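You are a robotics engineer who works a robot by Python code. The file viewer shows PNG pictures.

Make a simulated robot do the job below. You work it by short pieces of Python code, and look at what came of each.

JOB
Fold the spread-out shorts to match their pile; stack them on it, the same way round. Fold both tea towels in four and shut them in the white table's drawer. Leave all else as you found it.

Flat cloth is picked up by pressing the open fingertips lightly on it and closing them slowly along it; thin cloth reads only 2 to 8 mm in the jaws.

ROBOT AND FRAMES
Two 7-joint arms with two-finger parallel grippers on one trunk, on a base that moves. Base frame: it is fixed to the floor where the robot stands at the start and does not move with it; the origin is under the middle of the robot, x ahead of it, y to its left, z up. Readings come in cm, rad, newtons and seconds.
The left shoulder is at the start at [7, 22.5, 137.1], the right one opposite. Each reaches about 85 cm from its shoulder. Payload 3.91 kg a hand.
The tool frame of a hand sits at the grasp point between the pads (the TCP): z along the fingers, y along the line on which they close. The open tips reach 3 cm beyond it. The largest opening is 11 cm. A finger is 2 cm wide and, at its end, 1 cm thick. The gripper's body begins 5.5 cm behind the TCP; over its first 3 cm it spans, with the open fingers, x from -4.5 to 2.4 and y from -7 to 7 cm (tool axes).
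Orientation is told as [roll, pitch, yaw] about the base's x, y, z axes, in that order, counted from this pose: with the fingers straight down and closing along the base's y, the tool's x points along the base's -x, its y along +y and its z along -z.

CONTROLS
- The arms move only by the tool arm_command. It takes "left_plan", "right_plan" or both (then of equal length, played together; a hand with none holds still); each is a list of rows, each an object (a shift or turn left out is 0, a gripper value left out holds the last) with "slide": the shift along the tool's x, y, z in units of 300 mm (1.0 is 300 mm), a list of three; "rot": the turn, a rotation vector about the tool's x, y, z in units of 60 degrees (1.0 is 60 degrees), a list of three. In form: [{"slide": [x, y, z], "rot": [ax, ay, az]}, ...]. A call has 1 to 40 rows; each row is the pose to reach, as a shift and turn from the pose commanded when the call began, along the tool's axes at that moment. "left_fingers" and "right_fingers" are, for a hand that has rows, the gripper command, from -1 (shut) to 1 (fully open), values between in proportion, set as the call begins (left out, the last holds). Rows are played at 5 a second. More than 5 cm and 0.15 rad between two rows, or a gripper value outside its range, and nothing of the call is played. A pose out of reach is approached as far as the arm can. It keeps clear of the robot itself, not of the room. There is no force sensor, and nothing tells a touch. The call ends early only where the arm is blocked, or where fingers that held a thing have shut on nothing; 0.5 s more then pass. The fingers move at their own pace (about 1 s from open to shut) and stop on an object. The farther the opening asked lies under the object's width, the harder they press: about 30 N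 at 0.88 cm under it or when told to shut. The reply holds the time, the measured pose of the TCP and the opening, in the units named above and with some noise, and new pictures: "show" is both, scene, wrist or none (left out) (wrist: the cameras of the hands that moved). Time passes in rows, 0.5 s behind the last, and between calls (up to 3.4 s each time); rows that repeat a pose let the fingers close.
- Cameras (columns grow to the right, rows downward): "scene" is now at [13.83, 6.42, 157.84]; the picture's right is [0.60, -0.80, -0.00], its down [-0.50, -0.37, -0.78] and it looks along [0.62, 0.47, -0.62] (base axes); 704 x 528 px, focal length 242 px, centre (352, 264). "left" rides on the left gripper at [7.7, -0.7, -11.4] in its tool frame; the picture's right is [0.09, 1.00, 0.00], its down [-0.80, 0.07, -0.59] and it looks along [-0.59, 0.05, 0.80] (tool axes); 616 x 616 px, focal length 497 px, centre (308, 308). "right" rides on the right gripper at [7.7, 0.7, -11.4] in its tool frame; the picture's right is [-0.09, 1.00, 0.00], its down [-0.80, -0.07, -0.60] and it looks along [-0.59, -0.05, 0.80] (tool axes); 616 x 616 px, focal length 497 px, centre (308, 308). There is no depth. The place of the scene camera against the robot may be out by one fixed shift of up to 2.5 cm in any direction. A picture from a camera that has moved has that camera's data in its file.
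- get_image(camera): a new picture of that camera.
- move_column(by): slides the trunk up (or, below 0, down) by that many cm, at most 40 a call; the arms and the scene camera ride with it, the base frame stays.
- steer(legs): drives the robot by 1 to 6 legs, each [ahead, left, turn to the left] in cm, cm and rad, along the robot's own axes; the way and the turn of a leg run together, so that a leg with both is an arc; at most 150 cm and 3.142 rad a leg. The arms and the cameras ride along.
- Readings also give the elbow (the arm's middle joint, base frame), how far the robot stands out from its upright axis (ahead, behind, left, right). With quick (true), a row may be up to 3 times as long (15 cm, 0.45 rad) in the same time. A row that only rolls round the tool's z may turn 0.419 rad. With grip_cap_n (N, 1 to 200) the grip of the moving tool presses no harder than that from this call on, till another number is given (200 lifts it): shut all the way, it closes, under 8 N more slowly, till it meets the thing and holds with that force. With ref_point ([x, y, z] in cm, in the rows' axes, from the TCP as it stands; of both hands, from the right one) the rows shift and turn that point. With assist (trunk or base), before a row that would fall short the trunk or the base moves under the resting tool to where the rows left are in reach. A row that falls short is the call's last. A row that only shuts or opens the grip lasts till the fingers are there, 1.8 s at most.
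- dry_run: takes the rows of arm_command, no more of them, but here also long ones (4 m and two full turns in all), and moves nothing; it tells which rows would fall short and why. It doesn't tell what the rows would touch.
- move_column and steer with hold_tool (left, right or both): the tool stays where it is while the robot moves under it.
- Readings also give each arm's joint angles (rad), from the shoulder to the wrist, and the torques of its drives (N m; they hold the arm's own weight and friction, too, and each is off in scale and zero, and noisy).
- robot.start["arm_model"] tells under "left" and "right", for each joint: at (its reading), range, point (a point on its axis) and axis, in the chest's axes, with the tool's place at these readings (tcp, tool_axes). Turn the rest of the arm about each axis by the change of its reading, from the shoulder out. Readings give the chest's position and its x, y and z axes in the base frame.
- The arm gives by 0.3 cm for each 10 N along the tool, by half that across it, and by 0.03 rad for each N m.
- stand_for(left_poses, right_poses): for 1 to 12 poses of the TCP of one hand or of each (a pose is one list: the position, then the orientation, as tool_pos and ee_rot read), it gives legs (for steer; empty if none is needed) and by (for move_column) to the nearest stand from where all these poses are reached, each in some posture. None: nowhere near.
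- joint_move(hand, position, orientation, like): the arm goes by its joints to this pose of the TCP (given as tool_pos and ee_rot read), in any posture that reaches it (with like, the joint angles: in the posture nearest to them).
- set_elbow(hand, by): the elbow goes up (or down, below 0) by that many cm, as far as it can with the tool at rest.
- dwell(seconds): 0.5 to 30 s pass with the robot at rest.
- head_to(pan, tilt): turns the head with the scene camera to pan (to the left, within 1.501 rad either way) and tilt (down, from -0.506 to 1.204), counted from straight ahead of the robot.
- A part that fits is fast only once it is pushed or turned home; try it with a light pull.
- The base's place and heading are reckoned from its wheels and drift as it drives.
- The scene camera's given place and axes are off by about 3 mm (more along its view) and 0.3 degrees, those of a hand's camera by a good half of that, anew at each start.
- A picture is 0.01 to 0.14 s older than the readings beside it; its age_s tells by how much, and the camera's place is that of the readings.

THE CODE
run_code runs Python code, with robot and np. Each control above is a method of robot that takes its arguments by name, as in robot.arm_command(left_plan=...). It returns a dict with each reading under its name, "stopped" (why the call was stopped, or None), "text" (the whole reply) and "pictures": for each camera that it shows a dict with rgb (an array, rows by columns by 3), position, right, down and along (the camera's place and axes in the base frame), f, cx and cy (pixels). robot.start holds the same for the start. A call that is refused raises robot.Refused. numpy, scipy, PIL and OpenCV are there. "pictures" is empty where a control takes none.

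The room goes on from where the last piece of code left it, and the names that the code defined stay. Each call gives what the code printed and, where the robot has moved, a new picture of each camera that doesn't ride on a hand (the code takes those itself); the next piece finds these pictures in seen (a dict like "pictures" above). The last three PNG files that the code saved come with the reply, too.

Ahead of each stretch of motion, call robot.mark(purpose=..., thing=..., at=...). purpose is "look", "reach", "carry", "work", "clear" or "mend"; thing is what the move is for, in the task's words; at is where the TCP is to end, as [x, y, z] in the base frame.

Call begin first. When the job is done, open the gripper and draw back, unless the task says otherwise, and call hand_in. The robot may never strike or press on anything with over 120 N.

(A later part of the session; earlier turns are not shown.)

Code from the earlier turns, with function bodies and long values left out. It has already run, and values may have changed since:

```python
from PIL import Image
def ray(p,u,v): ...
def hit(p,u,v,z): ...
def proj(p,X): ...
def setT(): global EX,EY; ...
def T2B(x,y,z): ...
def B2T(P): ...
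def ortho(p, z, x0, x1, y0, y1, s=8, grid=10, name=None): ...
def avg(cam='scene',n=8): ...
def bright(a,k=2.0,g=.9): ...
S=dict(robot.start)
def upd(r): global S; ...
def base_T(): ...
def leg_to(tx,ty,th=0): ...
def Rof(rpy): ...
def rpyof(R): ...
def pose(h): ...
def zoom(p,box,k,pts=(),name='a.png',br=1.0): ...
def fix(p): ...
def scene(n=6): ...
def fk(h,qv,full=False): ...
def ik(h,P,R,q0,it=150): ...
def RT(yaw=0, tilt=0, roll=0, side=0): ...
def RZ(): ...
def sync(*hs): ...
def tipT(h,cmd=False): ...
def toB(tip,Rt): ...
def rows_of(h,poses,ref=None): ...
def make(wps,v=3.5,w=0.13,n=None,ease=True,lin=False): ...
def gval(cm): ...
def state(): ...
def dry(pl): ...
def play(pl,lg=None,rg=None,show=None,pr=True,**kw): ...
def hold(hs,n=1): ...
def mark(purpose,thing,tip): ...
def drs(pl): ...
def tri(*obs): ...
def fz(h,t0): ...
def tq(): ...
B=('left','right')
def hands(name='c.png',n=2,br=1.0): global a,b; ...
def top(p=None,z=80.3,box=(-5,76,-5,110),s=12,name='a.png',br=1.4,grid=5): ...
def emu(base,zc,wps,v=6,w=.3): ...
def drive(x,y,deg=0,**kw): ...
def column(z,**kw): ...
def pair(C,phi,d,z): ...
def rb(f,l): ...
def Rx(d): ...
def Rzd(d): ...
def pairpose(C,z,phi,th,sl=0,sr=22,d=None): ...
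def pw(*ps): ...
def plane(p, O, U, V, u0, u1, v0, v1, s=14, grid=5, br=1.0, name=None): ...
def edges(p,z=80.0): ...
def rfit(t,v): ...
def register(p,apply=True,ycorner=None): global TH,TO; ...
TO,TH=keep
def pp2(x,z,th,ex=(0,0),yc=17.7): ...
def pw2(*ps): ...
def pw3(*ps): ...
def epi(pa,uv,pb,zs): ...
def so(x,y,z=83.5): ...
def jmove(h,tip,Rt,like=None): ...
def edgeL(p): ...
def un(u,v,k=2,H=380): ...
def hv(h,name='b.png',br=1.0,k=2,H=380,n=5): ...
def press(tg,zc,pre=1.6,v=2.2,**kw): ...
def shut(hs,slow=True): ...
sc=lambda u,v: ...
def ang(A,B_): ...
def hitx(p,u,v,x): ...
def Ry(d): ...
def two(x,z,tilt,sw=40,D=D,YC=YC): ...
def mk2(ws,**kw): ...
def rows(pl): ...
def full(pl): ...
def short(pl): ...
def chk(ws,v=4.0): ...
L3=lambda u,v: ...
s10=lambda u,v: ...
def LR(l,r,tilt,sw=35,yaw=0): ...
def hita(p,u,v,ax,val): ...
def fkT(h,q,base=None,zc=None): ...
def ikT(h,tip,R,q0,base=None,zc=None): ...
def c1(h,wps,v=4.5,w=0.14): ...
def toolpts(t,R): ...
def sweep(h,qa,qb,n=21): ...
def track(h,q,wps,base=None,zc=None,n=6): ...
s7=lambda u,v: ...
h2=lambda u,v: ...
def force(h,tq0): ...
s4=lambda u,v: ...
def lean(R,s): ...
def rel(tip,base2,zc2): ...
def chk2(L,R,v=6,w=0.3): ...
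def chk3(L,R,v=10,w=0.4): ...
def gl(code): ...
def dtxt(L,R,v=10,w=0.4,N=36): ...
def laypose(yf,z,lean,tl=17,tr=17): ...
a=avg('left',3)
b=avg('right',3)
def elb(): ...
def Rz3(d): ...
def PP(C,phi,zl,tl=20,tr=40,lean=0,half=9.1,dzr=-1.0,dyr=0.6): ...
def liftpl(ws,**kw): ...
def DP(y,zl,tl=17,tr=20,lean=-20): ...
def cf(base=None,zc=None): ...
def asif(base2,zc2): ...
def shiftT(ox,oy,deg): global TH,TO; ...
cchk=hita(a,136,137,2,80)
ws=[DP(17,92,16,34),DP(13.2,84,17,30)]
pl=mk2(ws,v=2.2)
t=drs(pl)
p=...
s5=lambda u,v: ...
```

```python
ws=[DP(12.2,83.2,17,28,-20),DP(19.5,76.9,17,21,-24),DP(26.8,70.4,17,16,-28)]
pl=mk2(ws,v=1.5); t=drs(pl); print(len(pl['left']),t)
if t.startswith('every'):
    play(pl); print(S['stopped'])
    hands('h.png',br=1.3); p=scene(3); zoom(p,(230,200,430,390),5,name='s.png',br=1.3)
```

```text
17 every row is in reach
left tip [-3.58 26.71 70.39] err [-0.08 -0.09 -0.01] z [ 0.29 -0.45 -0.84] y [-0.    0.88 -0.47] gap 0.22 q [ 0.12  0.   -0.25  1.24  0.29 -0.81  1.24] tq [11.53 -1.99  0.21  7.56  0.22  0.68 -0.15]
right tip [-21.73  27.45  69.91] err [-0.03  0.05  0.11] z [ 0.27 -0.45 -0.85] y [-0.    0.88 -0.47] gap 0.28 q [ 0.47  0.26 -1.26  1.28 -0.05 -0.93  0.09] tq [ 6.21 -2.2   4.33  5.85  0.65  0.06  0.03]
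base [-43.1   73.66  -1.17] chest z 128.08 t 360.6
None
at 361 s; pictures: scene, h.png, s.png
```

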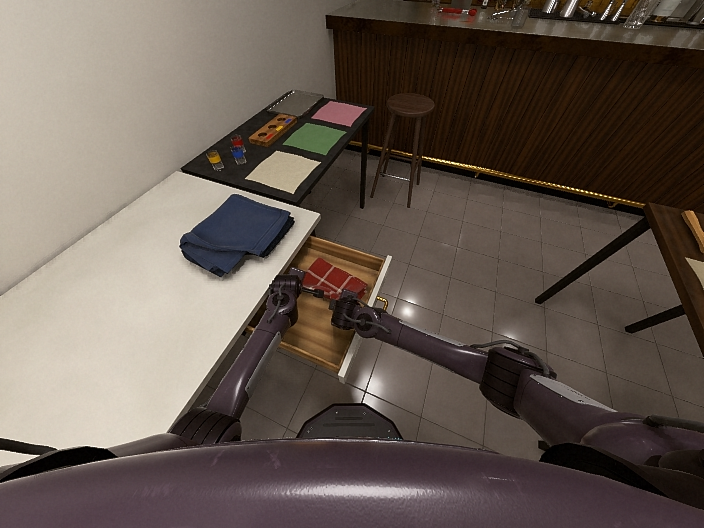

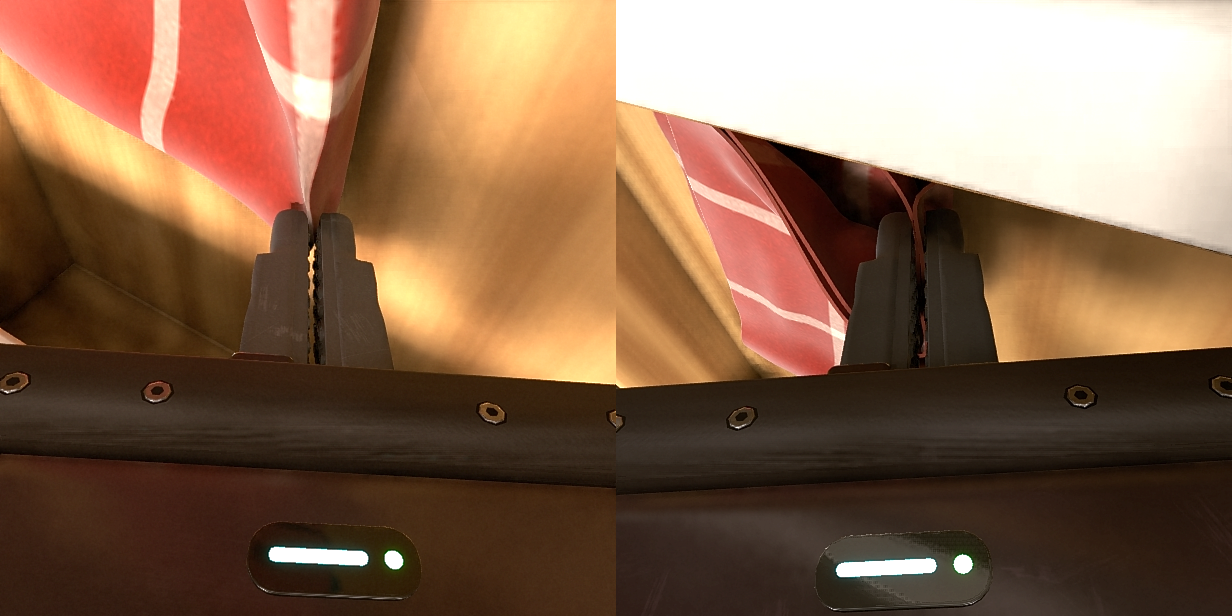

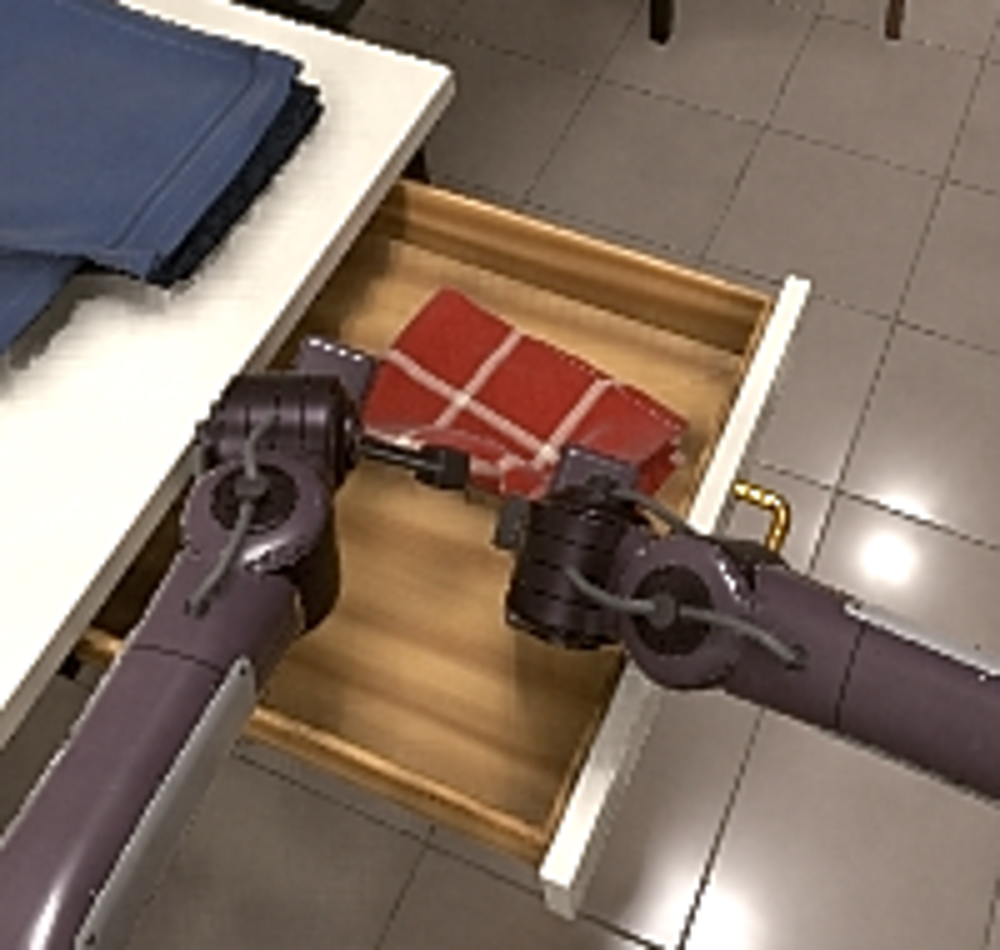

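```python
(lt,lR),(rt,rR)=DP(26.8,70.4,17,16,-28)
pl=make({'left':[(lt+[-0.3,1.6,1.6],lR),(lt+[-1.2,4,7],lR),(lt+[-3,9,19],Rx(-22)@RT(0,17,0))],
         'right':[(rt+[-1.2,1.9,1.5],rR),(rt+[-2.6,4.2,7],rR),(rt+[-6,9,19],Rx(-22)@RT(0,20,0))]},v=2.2)
t=drs(pl); print(len(pl['left']),t)
if t.startswith('every'):
    mark('clear','red tea towel',tuple(rt+[-6,9,19]))
    play(hold(B,1),lg=1.7,rg=1.3,pr=False)
    play(pl)
    hands('h.png',br=1.2); p=scene(4); ortho(p,68.8,-35,10,0,55,s=18,grid=5,name='o.png')
```

```text
13 every row is in reach
left tip [-6.6  35.78 89.4 ] err [-0.1  -0.02  0.  ] z [ 0.29 -0.36 -0.89] y [ 0.    0.93 -0.38] gap 1.72 q [ 0.05  0.4  -0.56  2.04  0.68 -1.54  1.19] tq [ 8.8   1.75  3.99  7.48  0.03  0.48 -0.13]
right tip [-27.83  36.39  88.91] err [-0.13 -0.01  0.11] z [ 0.34 -0.35 -0.87] y [ 0.    0.93 -0.37] gap 1.26 q [ 0.01  0.36 -0.73  2.15 -0.38 -1.42 -0.02] tq [ 3.1  -1.49  1.92  7.71  0.35  0.18  0.  ]
base [-43.11  73.66  -1.17] chest z 127.99 t 364.7
at 365 s; pictures: scene, h.png, o.png
```

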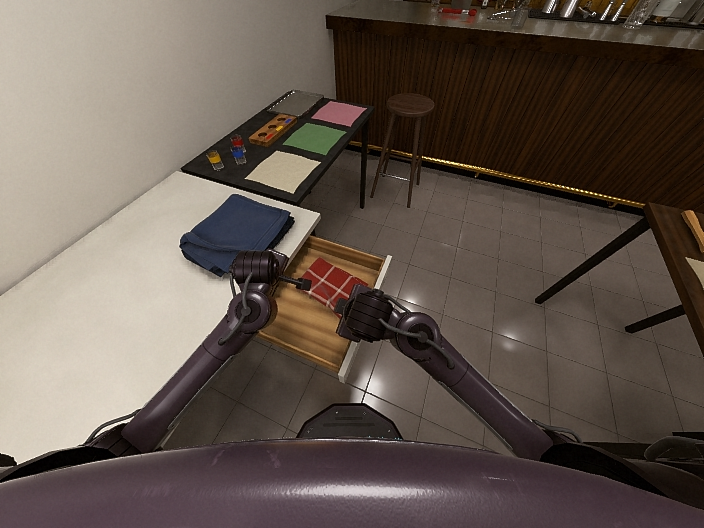

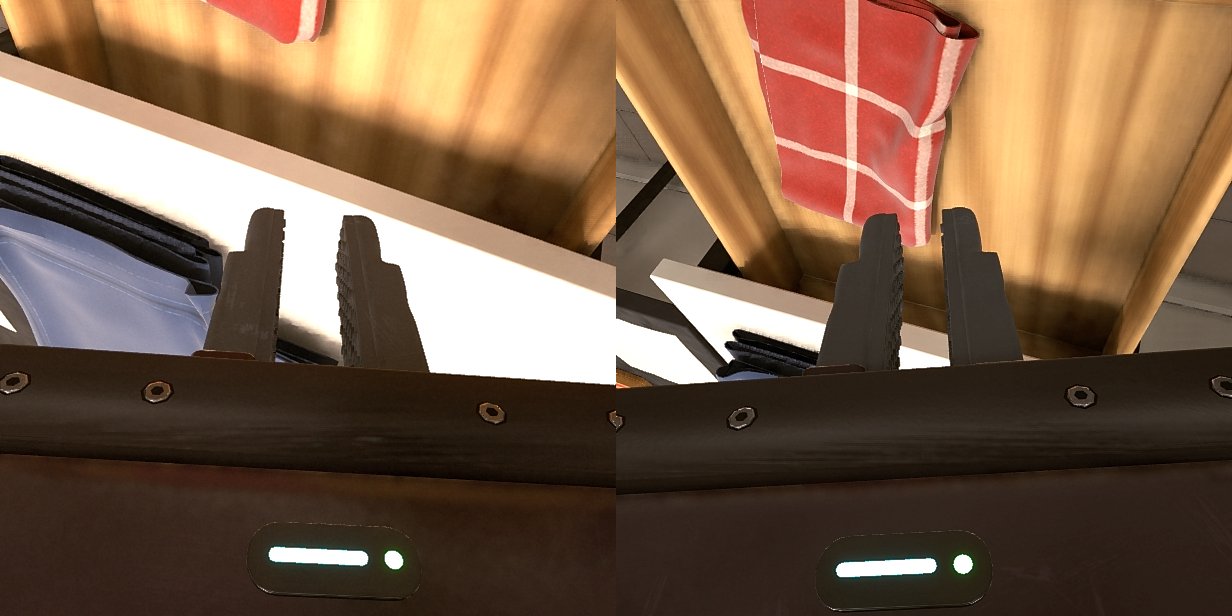

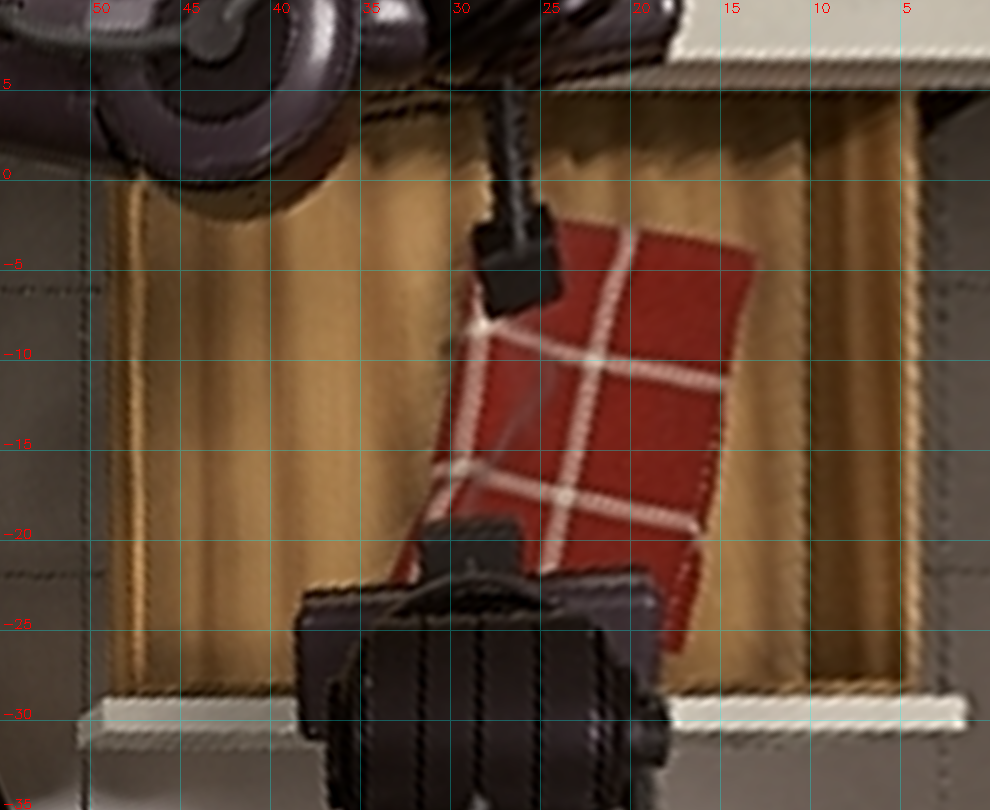

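```python
b=avg('right',5); zoom(b,(80,0,420,270),3.5,name='r.png',br=1.1); ortho(b,68.9,-32,5,5,50,s=22,grid=5,name='o.png')
```

```text
Traceback (most recent call last):
  File "code159", line 1, in <module>
    b=avg('right',5); zoom(b,(80,0,420,270),3.5,name='r.png',br=1.1); ortho(b,68.9,-32,5,5,50,s=22,grid=5,name='o.png')
                      ~~~~^^^^^^^^^^^^^^^^^^^^^^^^^^^^^^^^^^^^^^^^^^
  File "code8", line 7, in zoom
    im=np.array(Image.fromarray(bright(p['rgb'],br,.9) if br!=1 else p['rgb']).crop(box).resize(((box[2]-box[0])*k,(box[3]-box[1])*k),Image.BICUBIC))
                ~~~~~~~~~~~~~~~~~~~~~~~~~~~~~~~~~~~~~~~~~~~~~~~~~~~~~~~~~~~~~~~~~~~~~~~~~~~~~~~^^^^^^^^^^^^^^^^^^^^^^^^^^^^^^^^^^^^^^^^^^^^^^^^^^^^^
TypeError: 'float' object cannot be interpreted as an integer
at 365 s; pictures: none, as the robot has not moved
```

```python
zoom(b,(80,0,420,270),3,name='r.png',br=1.1); ortho(b,68.9,-32,5,5,50,s=22,grid=5,name='o.png')
```

```text
at 365 s; pictures: r.png, o.png
```

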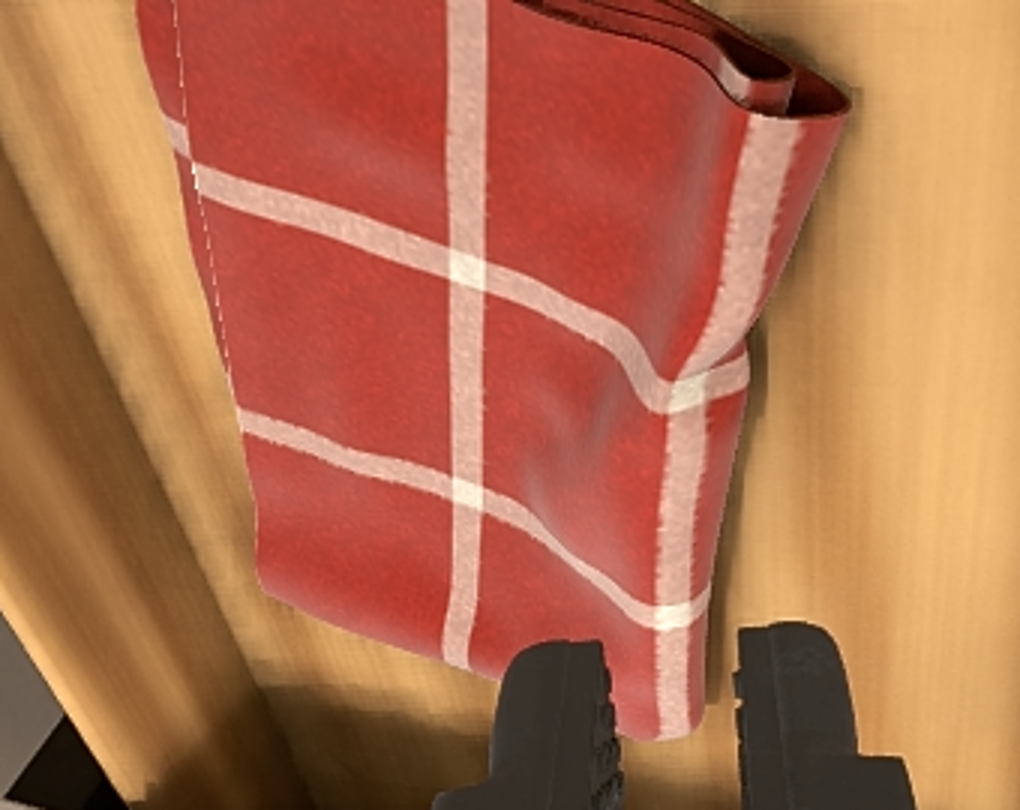

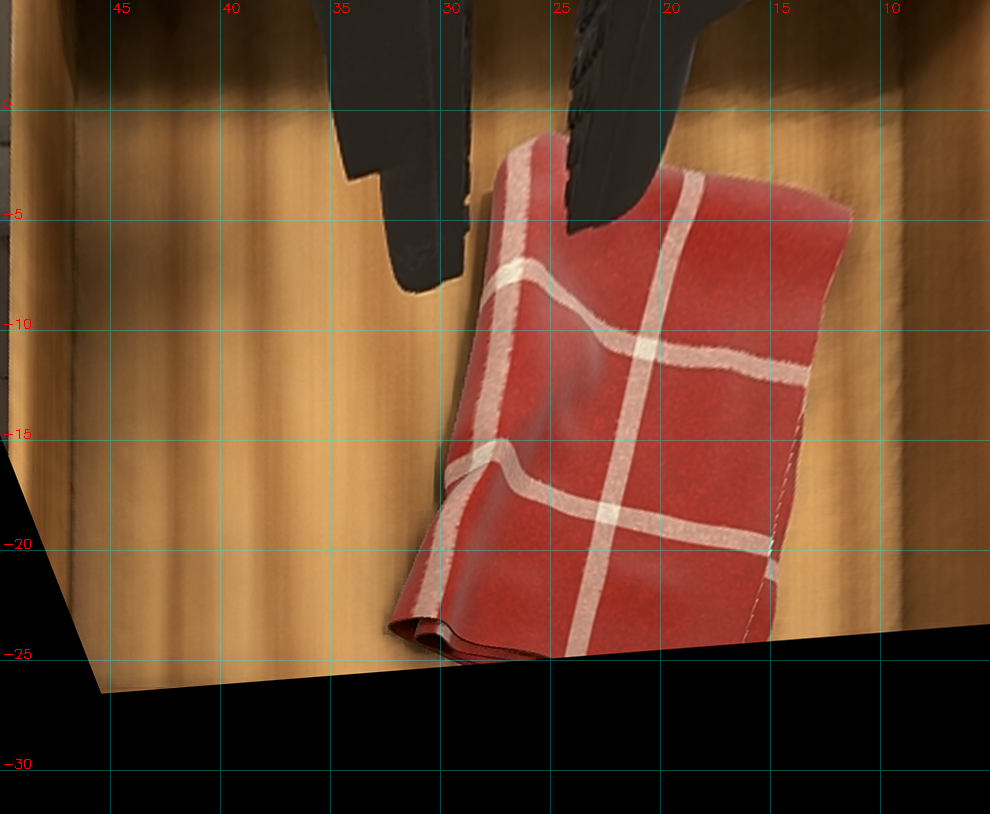

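```python
elb(); print(S['stands out'])
mark('reach','yellow tea towel',(45,122,92))
drive(-24,99,0); state(); elb()
p=scene(5); print(register(p,apply=False))
ortho(p,80,-10,80,70,155,s=10,grid=10,name='o.png')
```

```text
[('left', [-8.4, 77.3, 100.1], [0.05, 0.4, -0.56, 2.04, 0.68, -1.54, 1.19]), ('right', [-68.8, 53.2, 99.5], [0.01, 0.36, -0.73, 2.14, -0.38, -1.42, -0.02])]
[51.0, 26.0, 41.0, 39.0]
left tip [ 25.43 118.81  89.44] err [0. 0. 0.] z [ 0.45  0.13 -0.89] y [-0.85  0.36 -0.38] gap 1.72 q [ 0.05  0.4  -0.56  2.04  0.68 -1.54  1.19] tq [ 8.23  1.56  3.81  6.9   0.12  0.56 -0.02]
right tip [16.68 99.43 88.84] err [0. 0. 0.] z [ 0.46  0.18 -0.87] y [-0.86  0.36 -0.37] gap 1.26 q [ 0.01  0.36 -0.73  2.14 -0.38 -1.42 -0.02] tq [ 3.03 -1.78  1.97  7.56  0.41  0.24  0.06]
base [-23.73  99.66   0.  ] chest z 127.99 t 368.2
[('left', [-13.5, 133.1, 100.1], [0.05, 0.4, -0.56, 2.04, 0.68, -1.54, 1.19]), ('right', [-14.6, 68.1, 99.5], [0.01, 0.36, -0.73, 2.14, -0.38, -1.42, -0.02])]
front x0 -1.05 rot -0.78 deg n 34; right edge y0 -0.33 n 17
None
at 368 s; pictures: scene, o.png
```

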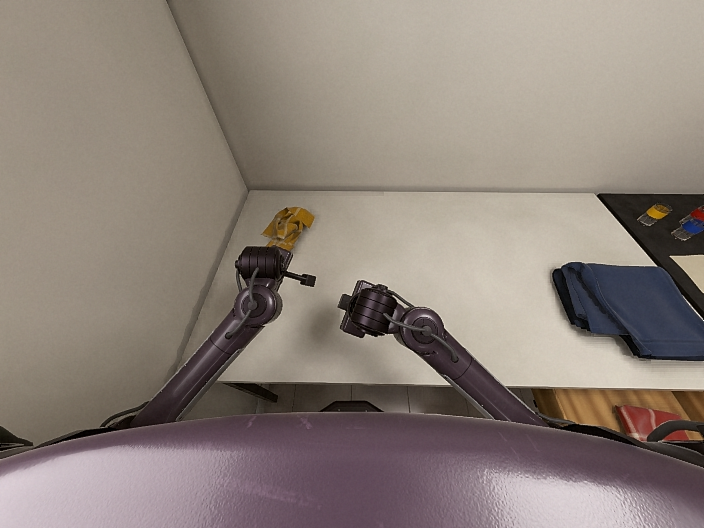

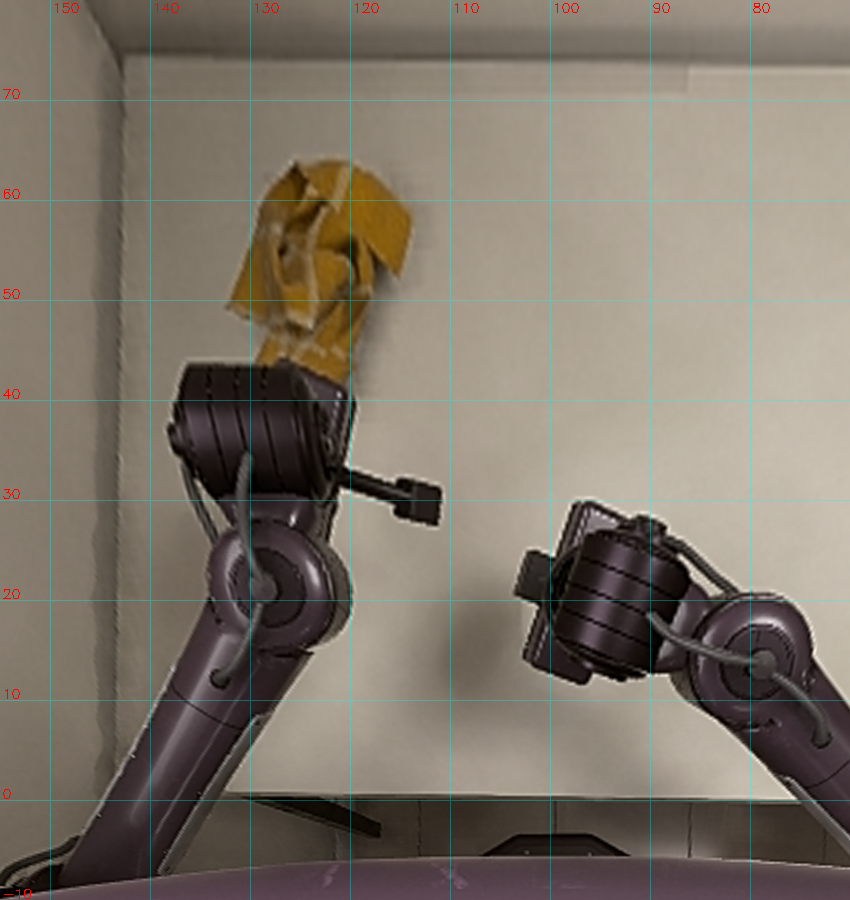

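```python
register(p); sync(); state()
a=avg('left',4); b=avg('right',4); p=scene(6)
zoom(p,(250,195,330,260),13,name='s.png',br=1.2); hands('h.png')
```

```text
front x0 -1.05 rot -0.78 deg n 34; right edge y0 -0.33 n 17
left tip [ 24.86 119.48  89.44] err [0. 0. 0.] z [ 0.44  0.14 -0.89] y [-0.86  0.34 -0.38] gap 1.72 q [ 0.05  0.4  -0.56  2.04  0.68 -1.54  1.19] tq [ 8.23  1.56  3.81  6.9   0.12  0.56 -0.02]
right tip [16.38 99.99 88.84] err [0. 0. 0.] z [ 0.45  0.19 -0.87] y [-0.86  0.35 -0.37] gap 1.26 q [ 0.01  0.36 -0.73  2.14 -0.38 -1.42 -0.02] tq [ 3.03 -1.78  1.97  7.56  0.41  0.24  0.06]
base [-24.03  99.67   0.02] chest z 127.99 t 368.2
at 368 s; pictures: s.png, h.png
```

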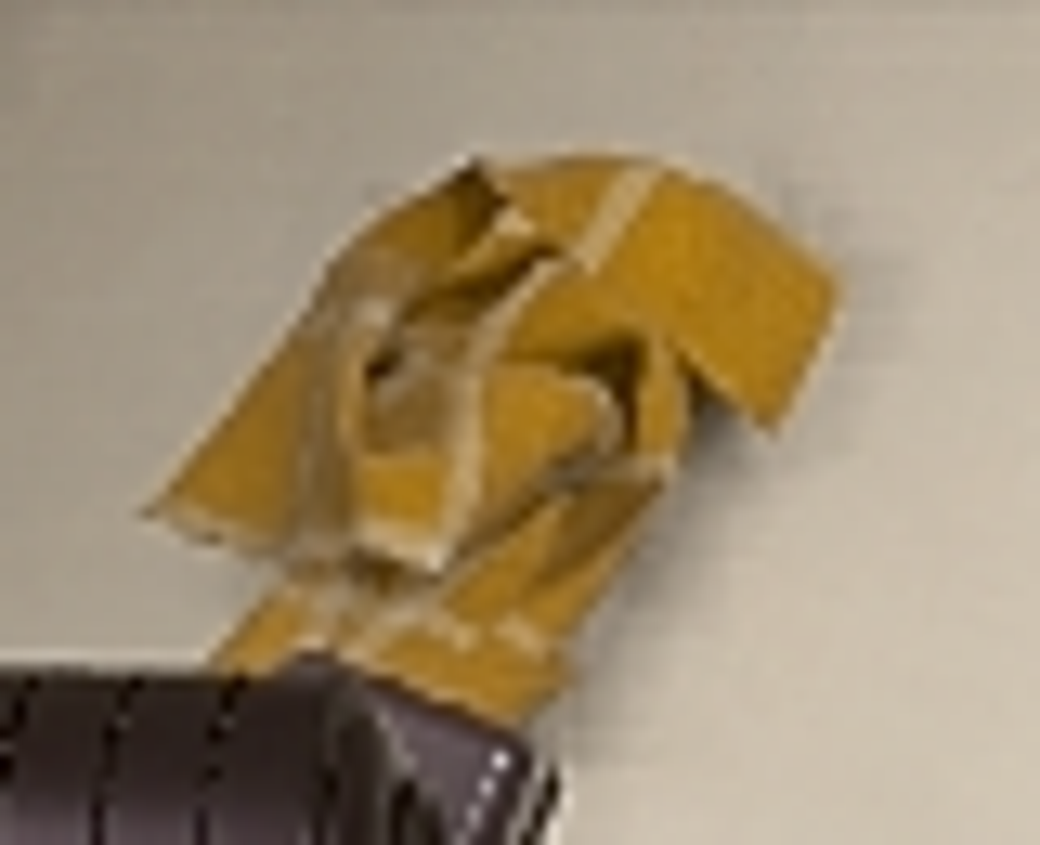

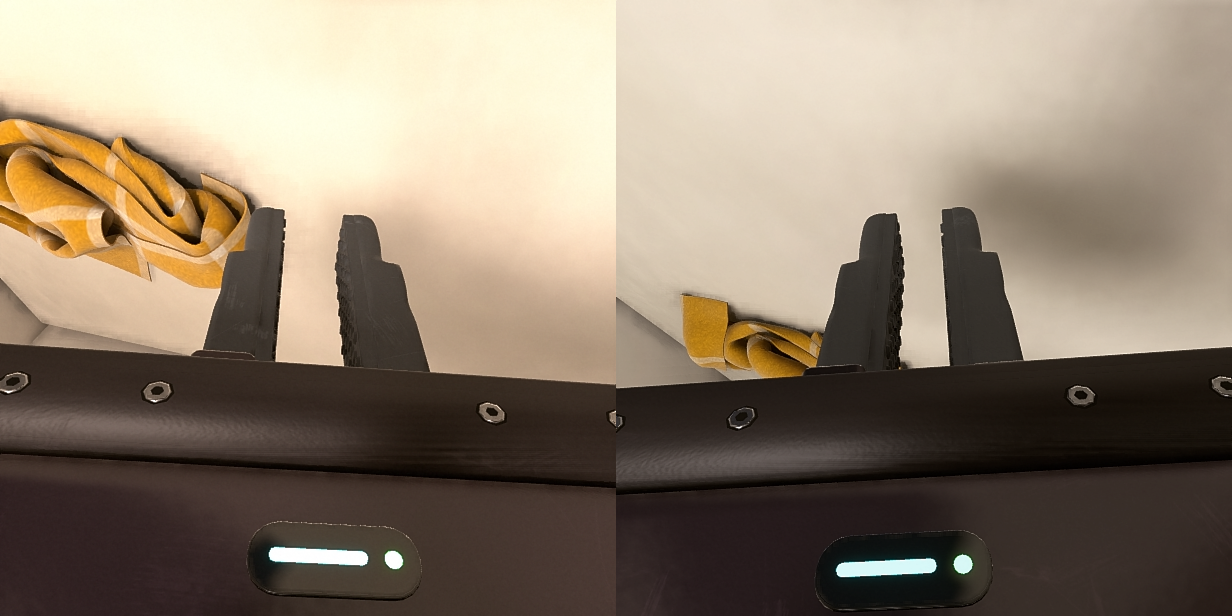

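```python
def rz(pic,box,k,name,br=1.0):
    im=Image.fromarray(bright(pic['rgb'],br,.9) if br!=1 else pic['rgb']).crop(box).resize(((box[2]-box[0])*k,(box[3]-box[1])*k),Image.BICUBIC).rotate(180); im.save(name)
    return lambda u,v:(box[2]-u/k,box[3]-v/k)
ua=rz(a,(0,90,290,310),5,'l.png'); ub=rz(b,(50,270,310,390),5,'r.png',1.2)
ortho(a,80.3,28,68,108,140,s=26,grid=5,name='o.png')
```

```text
at 368 s; pictures: l.png, r.png, o.png
```

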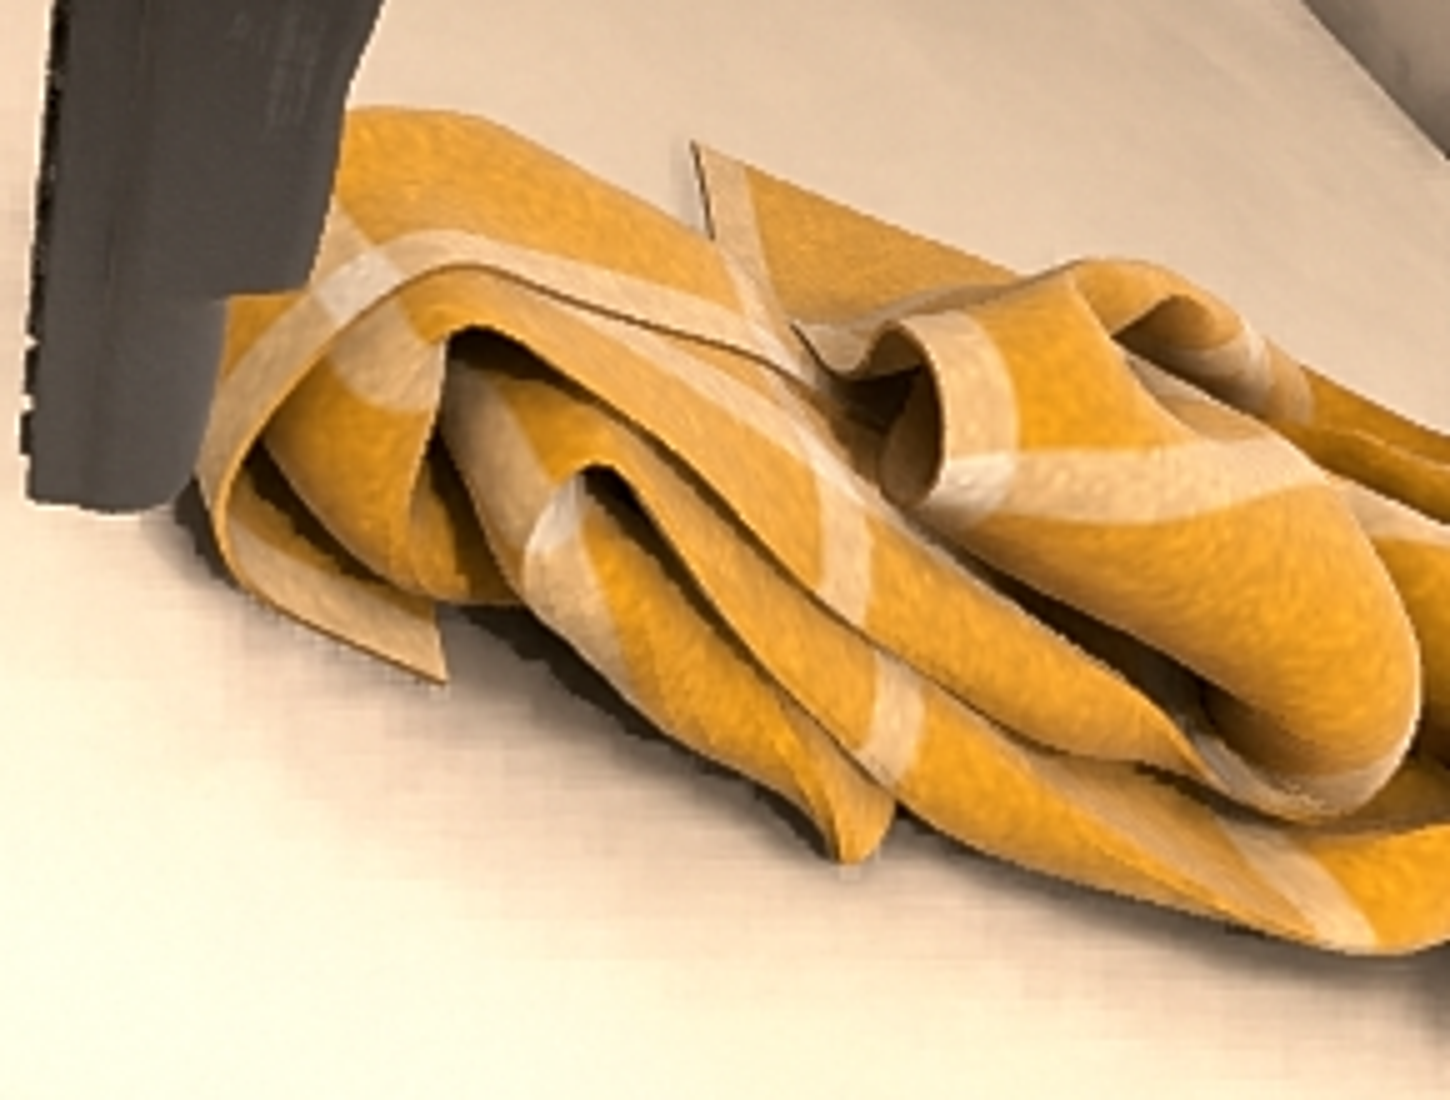

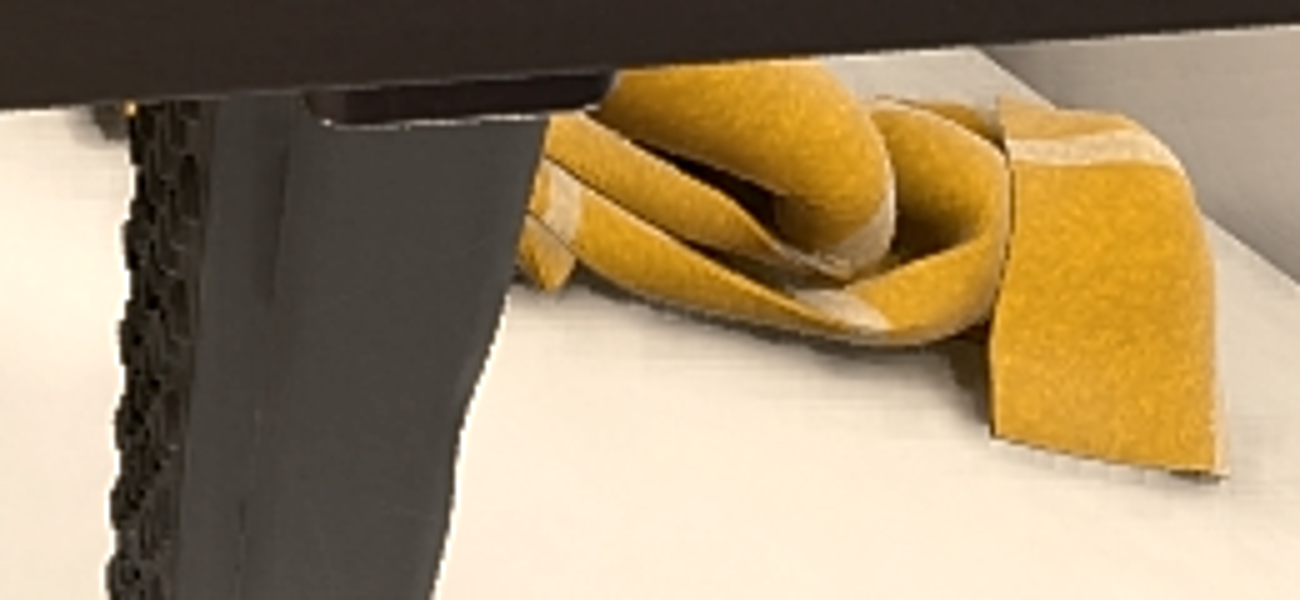

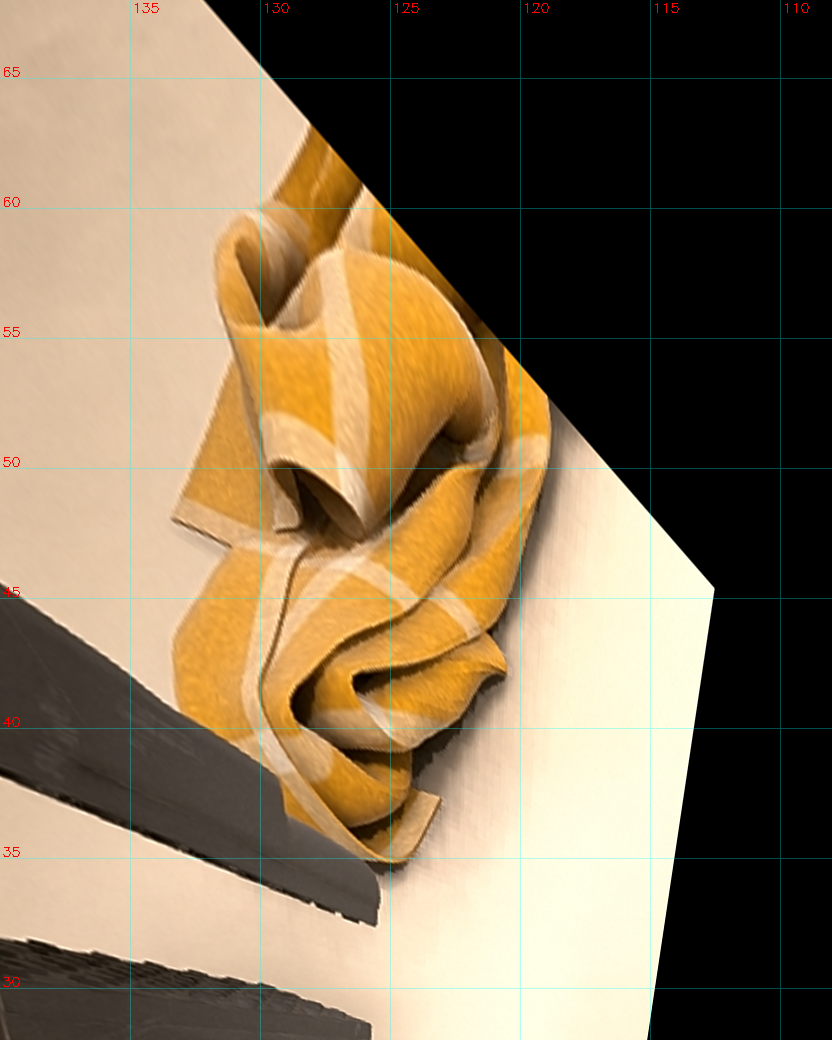

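```python
A_=hita(a,*ua(695,143),2,80.2); print(A_,hita(a,*ua(712,238),2,80.2),hita(a,*ua(1020,275),2,80.2))
s13=lambda u,v:(250+u/13,195+v/13)
print(hita(p,*s13(143,514),2,80.2),hita(p,*s13(290,560),2,80.2),hita(p,*s13(300,335),2,80.2))
print(tri((a,*ua(695,143)),(p,*s13(143,514))), tri((a,*ua(940,500)),(p,*s13(440,568))),tri((a,*ua(900,322)),(p,*s13(355,540))))
for tilt in (25,30,35):
    RA=RT(25,tilt,0); gA=np.array([49.3,130.6,80.1])
    print(tilt,end=' '); c1('left',[((38,126,93),RT(40,tilt,0)),(gA+[-1,0,7],RA),(gA,RA)])
```

```text
[ 48.22 133.49  80.2 ] [ 47.14 131.24  80.2 ] [ 54.39 131.15  80.2 ]
[ 48.26 133.28  80.2 ] [ 46.62 128.85  80.2 ] [ 55.3  130.36  80.2 ]
(array([ 47.99, 133.22,  80.41]), [array([-1. , -0.4]), array([-0.2,  0.1])]) (array([ 43.45, 123.5 ,  83.47]), [array([-1.7, -1.2]), array([-0.3,  0.1])]) (array([ 43.42, 125.5 ,  84.49]), [array([-2.6, -1.5]), array([-0.5,  0.3])])
25 12 every row is in reach
30 12 every row is in reach
35 13 every row is in reach
at 368 s; pictures: scene
```

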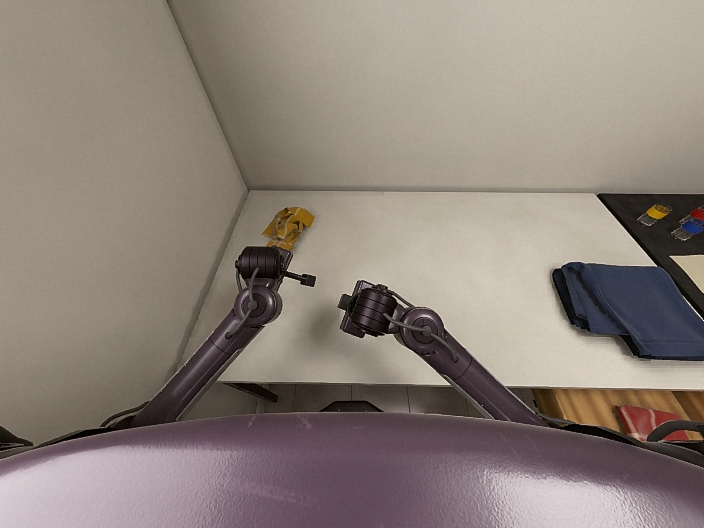

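```python
RA=RT(24,25,0)
pl=make({'left':[((38,126,92),RT(42,26,0)),((48.2,130.4,85.5),RA)]},v=3.5); t=drs(pl); print(t)
if t.startswith('every'):
    mark('reach','yellow tea towel, first corner',(49.3,130.6,80.1))
    play(pl,lg=3.0); elb()
    a=avg('left',4); ua=rz(a,(0,0,616,380),2,'l.png'); ortho(a,80.3,40,58,120,140,s=45,grid=2,name='o.png')
```

```text
every row is in reach
left tip [ 48.22 130.46  85.41] err [ 0.02  0.06 -0.09] z [ 0.38  0.17 -0.91] y [-0.41  0.91 -0.  ] gap 3.02 q [ 0.69  0.12 -0.12  0.92  0.02 -1.2   0.43] tq [19.21  1.93  1.45  7.64  0.23  0.59 -0.04]
right tip [ 16.35 100.11  88.88] err [-0.03  0.12  0.04] z [ 0.45  0.18 -0.87] y [-0.86  0.35 -0.38] gap 1.26 q [ 0.01  0.37 -0.74  2.15 -0.38 -1.42 -0.02] tq [ 2.52 -1.58  2.39  7.61  0.35  0.26  0.01]
base [-24.03  99.69   0.02] chest z 127.99 t 370.7
[('left', [3.3, 126.4, 106.4], [0.7, 0.12, -0.12, 0.92, 0.02, -1.2, 0.43]), ('right', [-14.4, 68.1, 99.5], [0.01, 0.37, -0.74, 2.15, -0.38, -1.42, -0.02])]
at 371 s; pictures: scene, l.png, o.png
```

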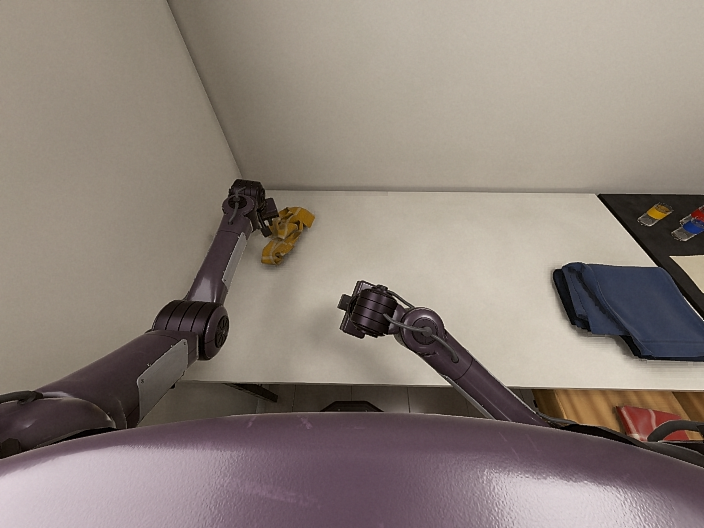

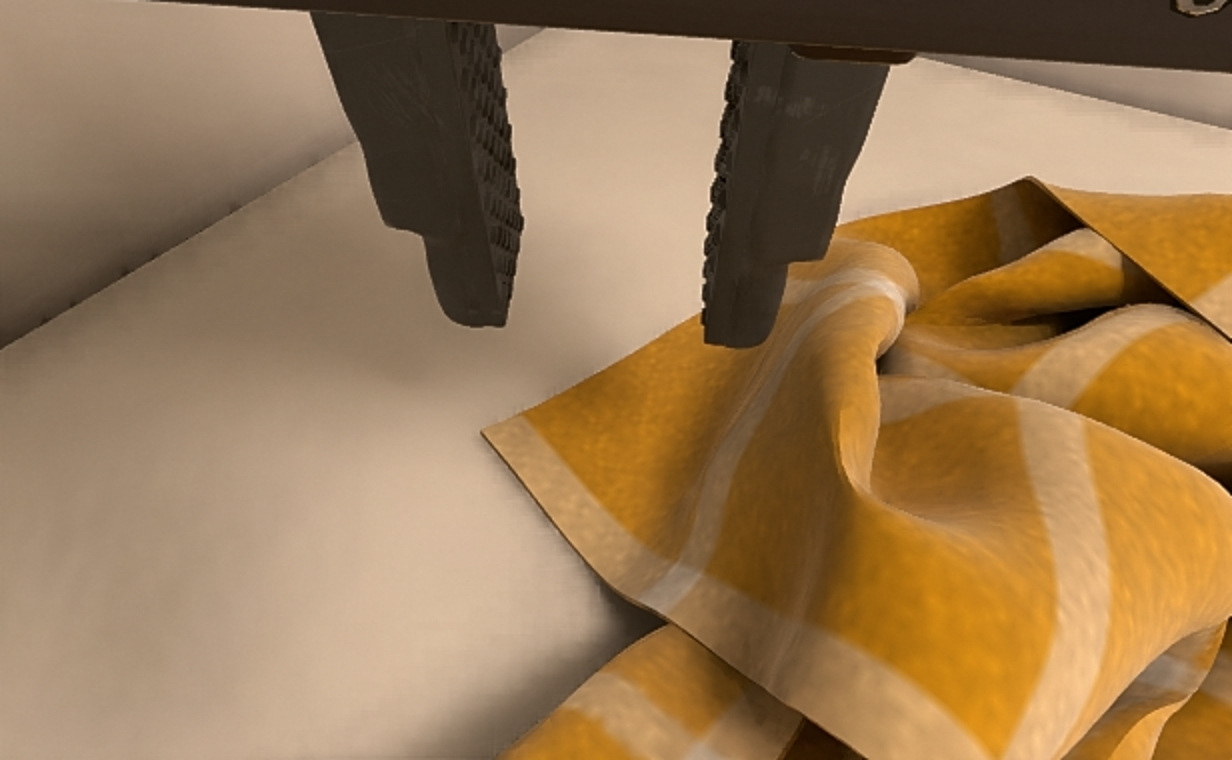

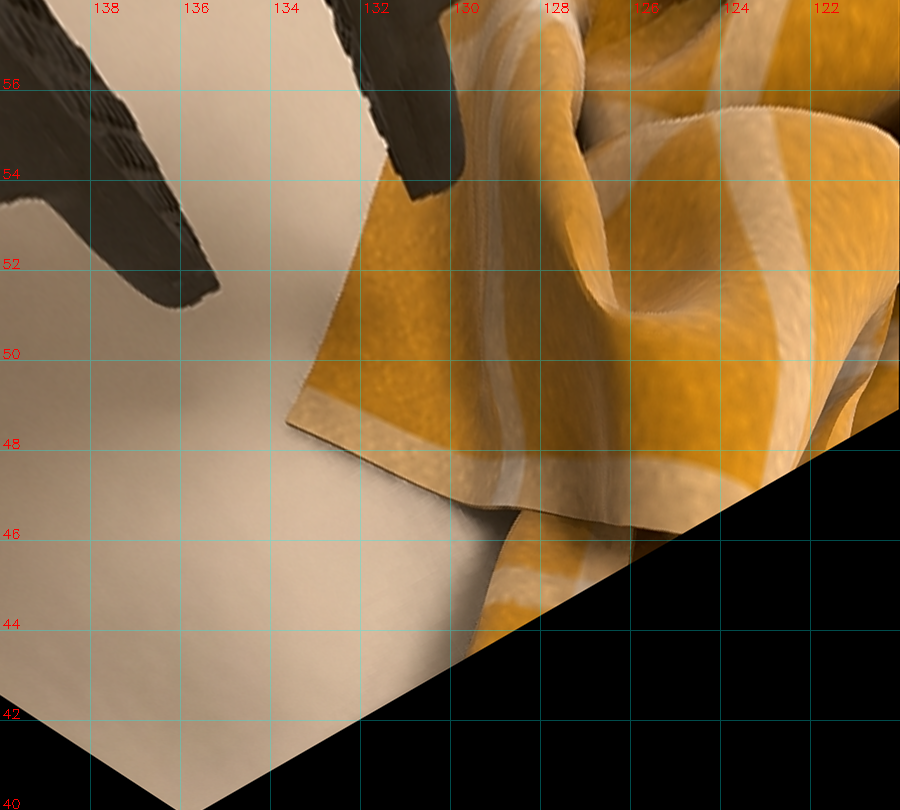

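```python
RA=RT(22,24,0); gA=np.array([50.05,131.2,80.12])
T0=tq()
pl=make({'left':[(gA+[-0.3,0,2.0],RA),(gA,RA)]},v=1.5); t=drs(pl); print(t)
if t.startswith('every'):
    play(pl,lg=2.7); print('fz',fz('left',T0['left']))
    a=avg('left',3); ua=rz(a,(100,60,516,380),3,'l.png')
```

```text
every row is in reach
left tip [ 50.22 131.34  80.56] err [0.17 0.14 0.44] z [ 0.38  0.16 -0.91] y [-0.38  0.93  0.  ] gap 2.72 q [ 0.87  0.1  -0.13  0.49 -0.   -0.96  0.4 ] tq [16.21 -0.12  0.39  4.62 -0.03  0.   -0.07]
right tip [ 16.27 100.08  88.9 ] err [-0.11  0.09  0.06] z [ 0.46  0.19 -0.87] y [-0.86  0.35 -0.38] gap 1.26 q [ 0.02  0.37 -0.74  2.15 -0.38 -1.42 -0.02] tq [ 2.76 -1.42  2.42  7.31  0.33  0.33 -0.01]
base [-24.03  99.69   0.02] chest z 128.01 t 372.0
fz 6.439605353188714
at 372 s; pictures: scene, l.png
```

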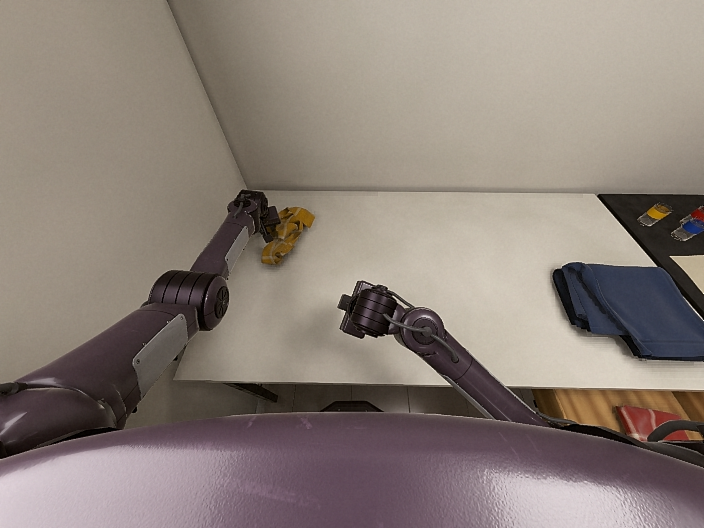

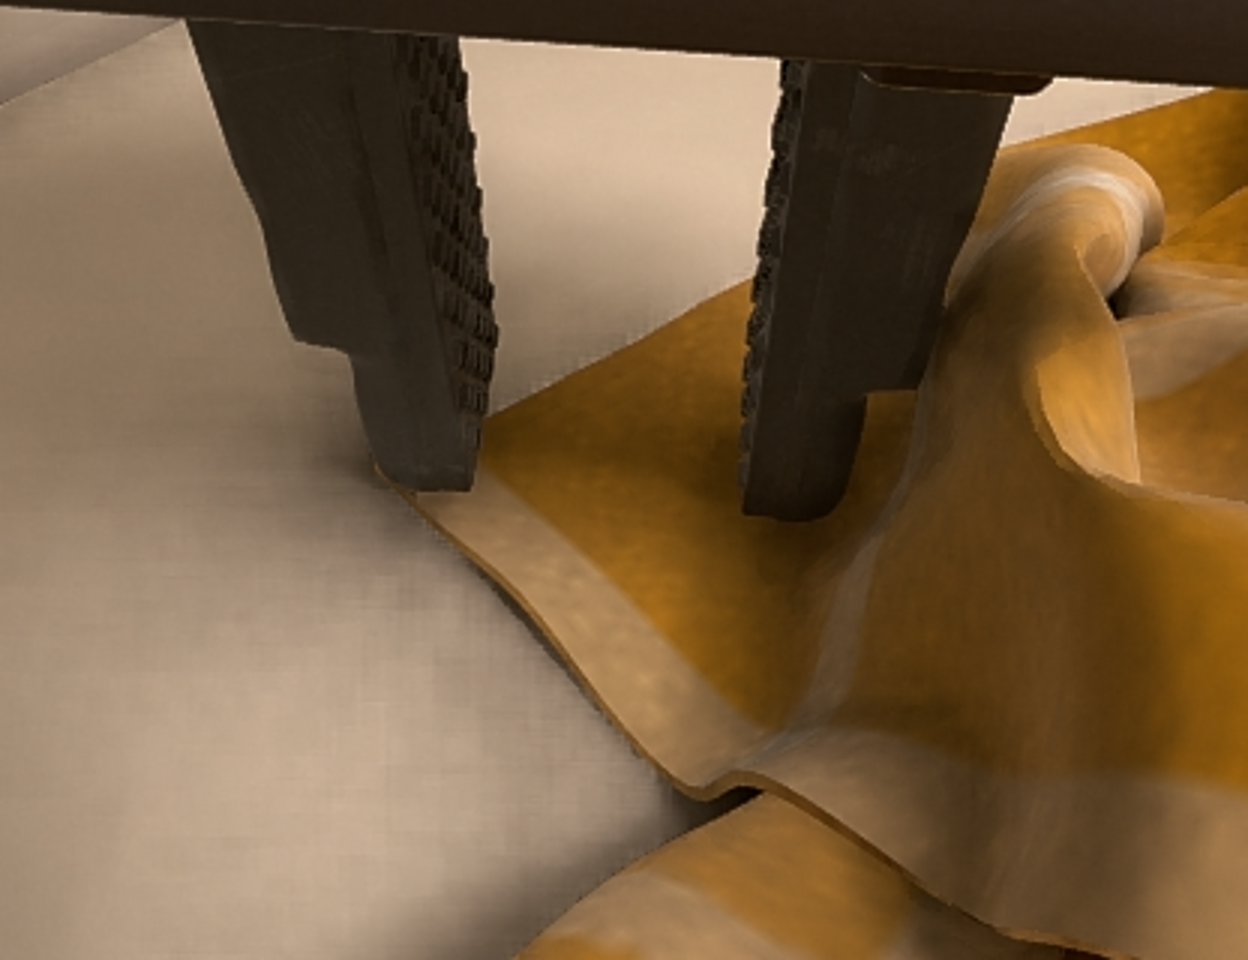

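```python
shut(('left',)); state()
a=avg('left',3); ua=rz(a,(100,60,516,380),3,'l.png',1.2)
```

```text
[0.24]
[0.22]
left tip [ 50.3  131.29  80.56] err [0.25 0.09 0.44] z [ 0.39  0.15 -0.91] y [-0.37  0.93 -0.  ] gap 0.22 q [ 0.87  0.1  -0.13  0.49 -0.   -0.96  0.4 ] tq [15.36  1.31  0.35  4.84  0.03 -0.2  -0.08]
right tip [ 16.33 100.09  88.88] err [-0.05  0.1   0.04] z [ 0.46  0.19 -0.87] y [-0.86  0.35 -0.38] gap 1.26 q [ 0.01  0.36 -0.73  2.15 -0.38 -1.42 -0.02] tq [ 2.6  -1.32  2.25  7.69  0.37  0.24  0.02]
base [-24.03  99.69   0.02] chest z 127.99 t 374.3
at 374 s; pictures: scene, l.png
```

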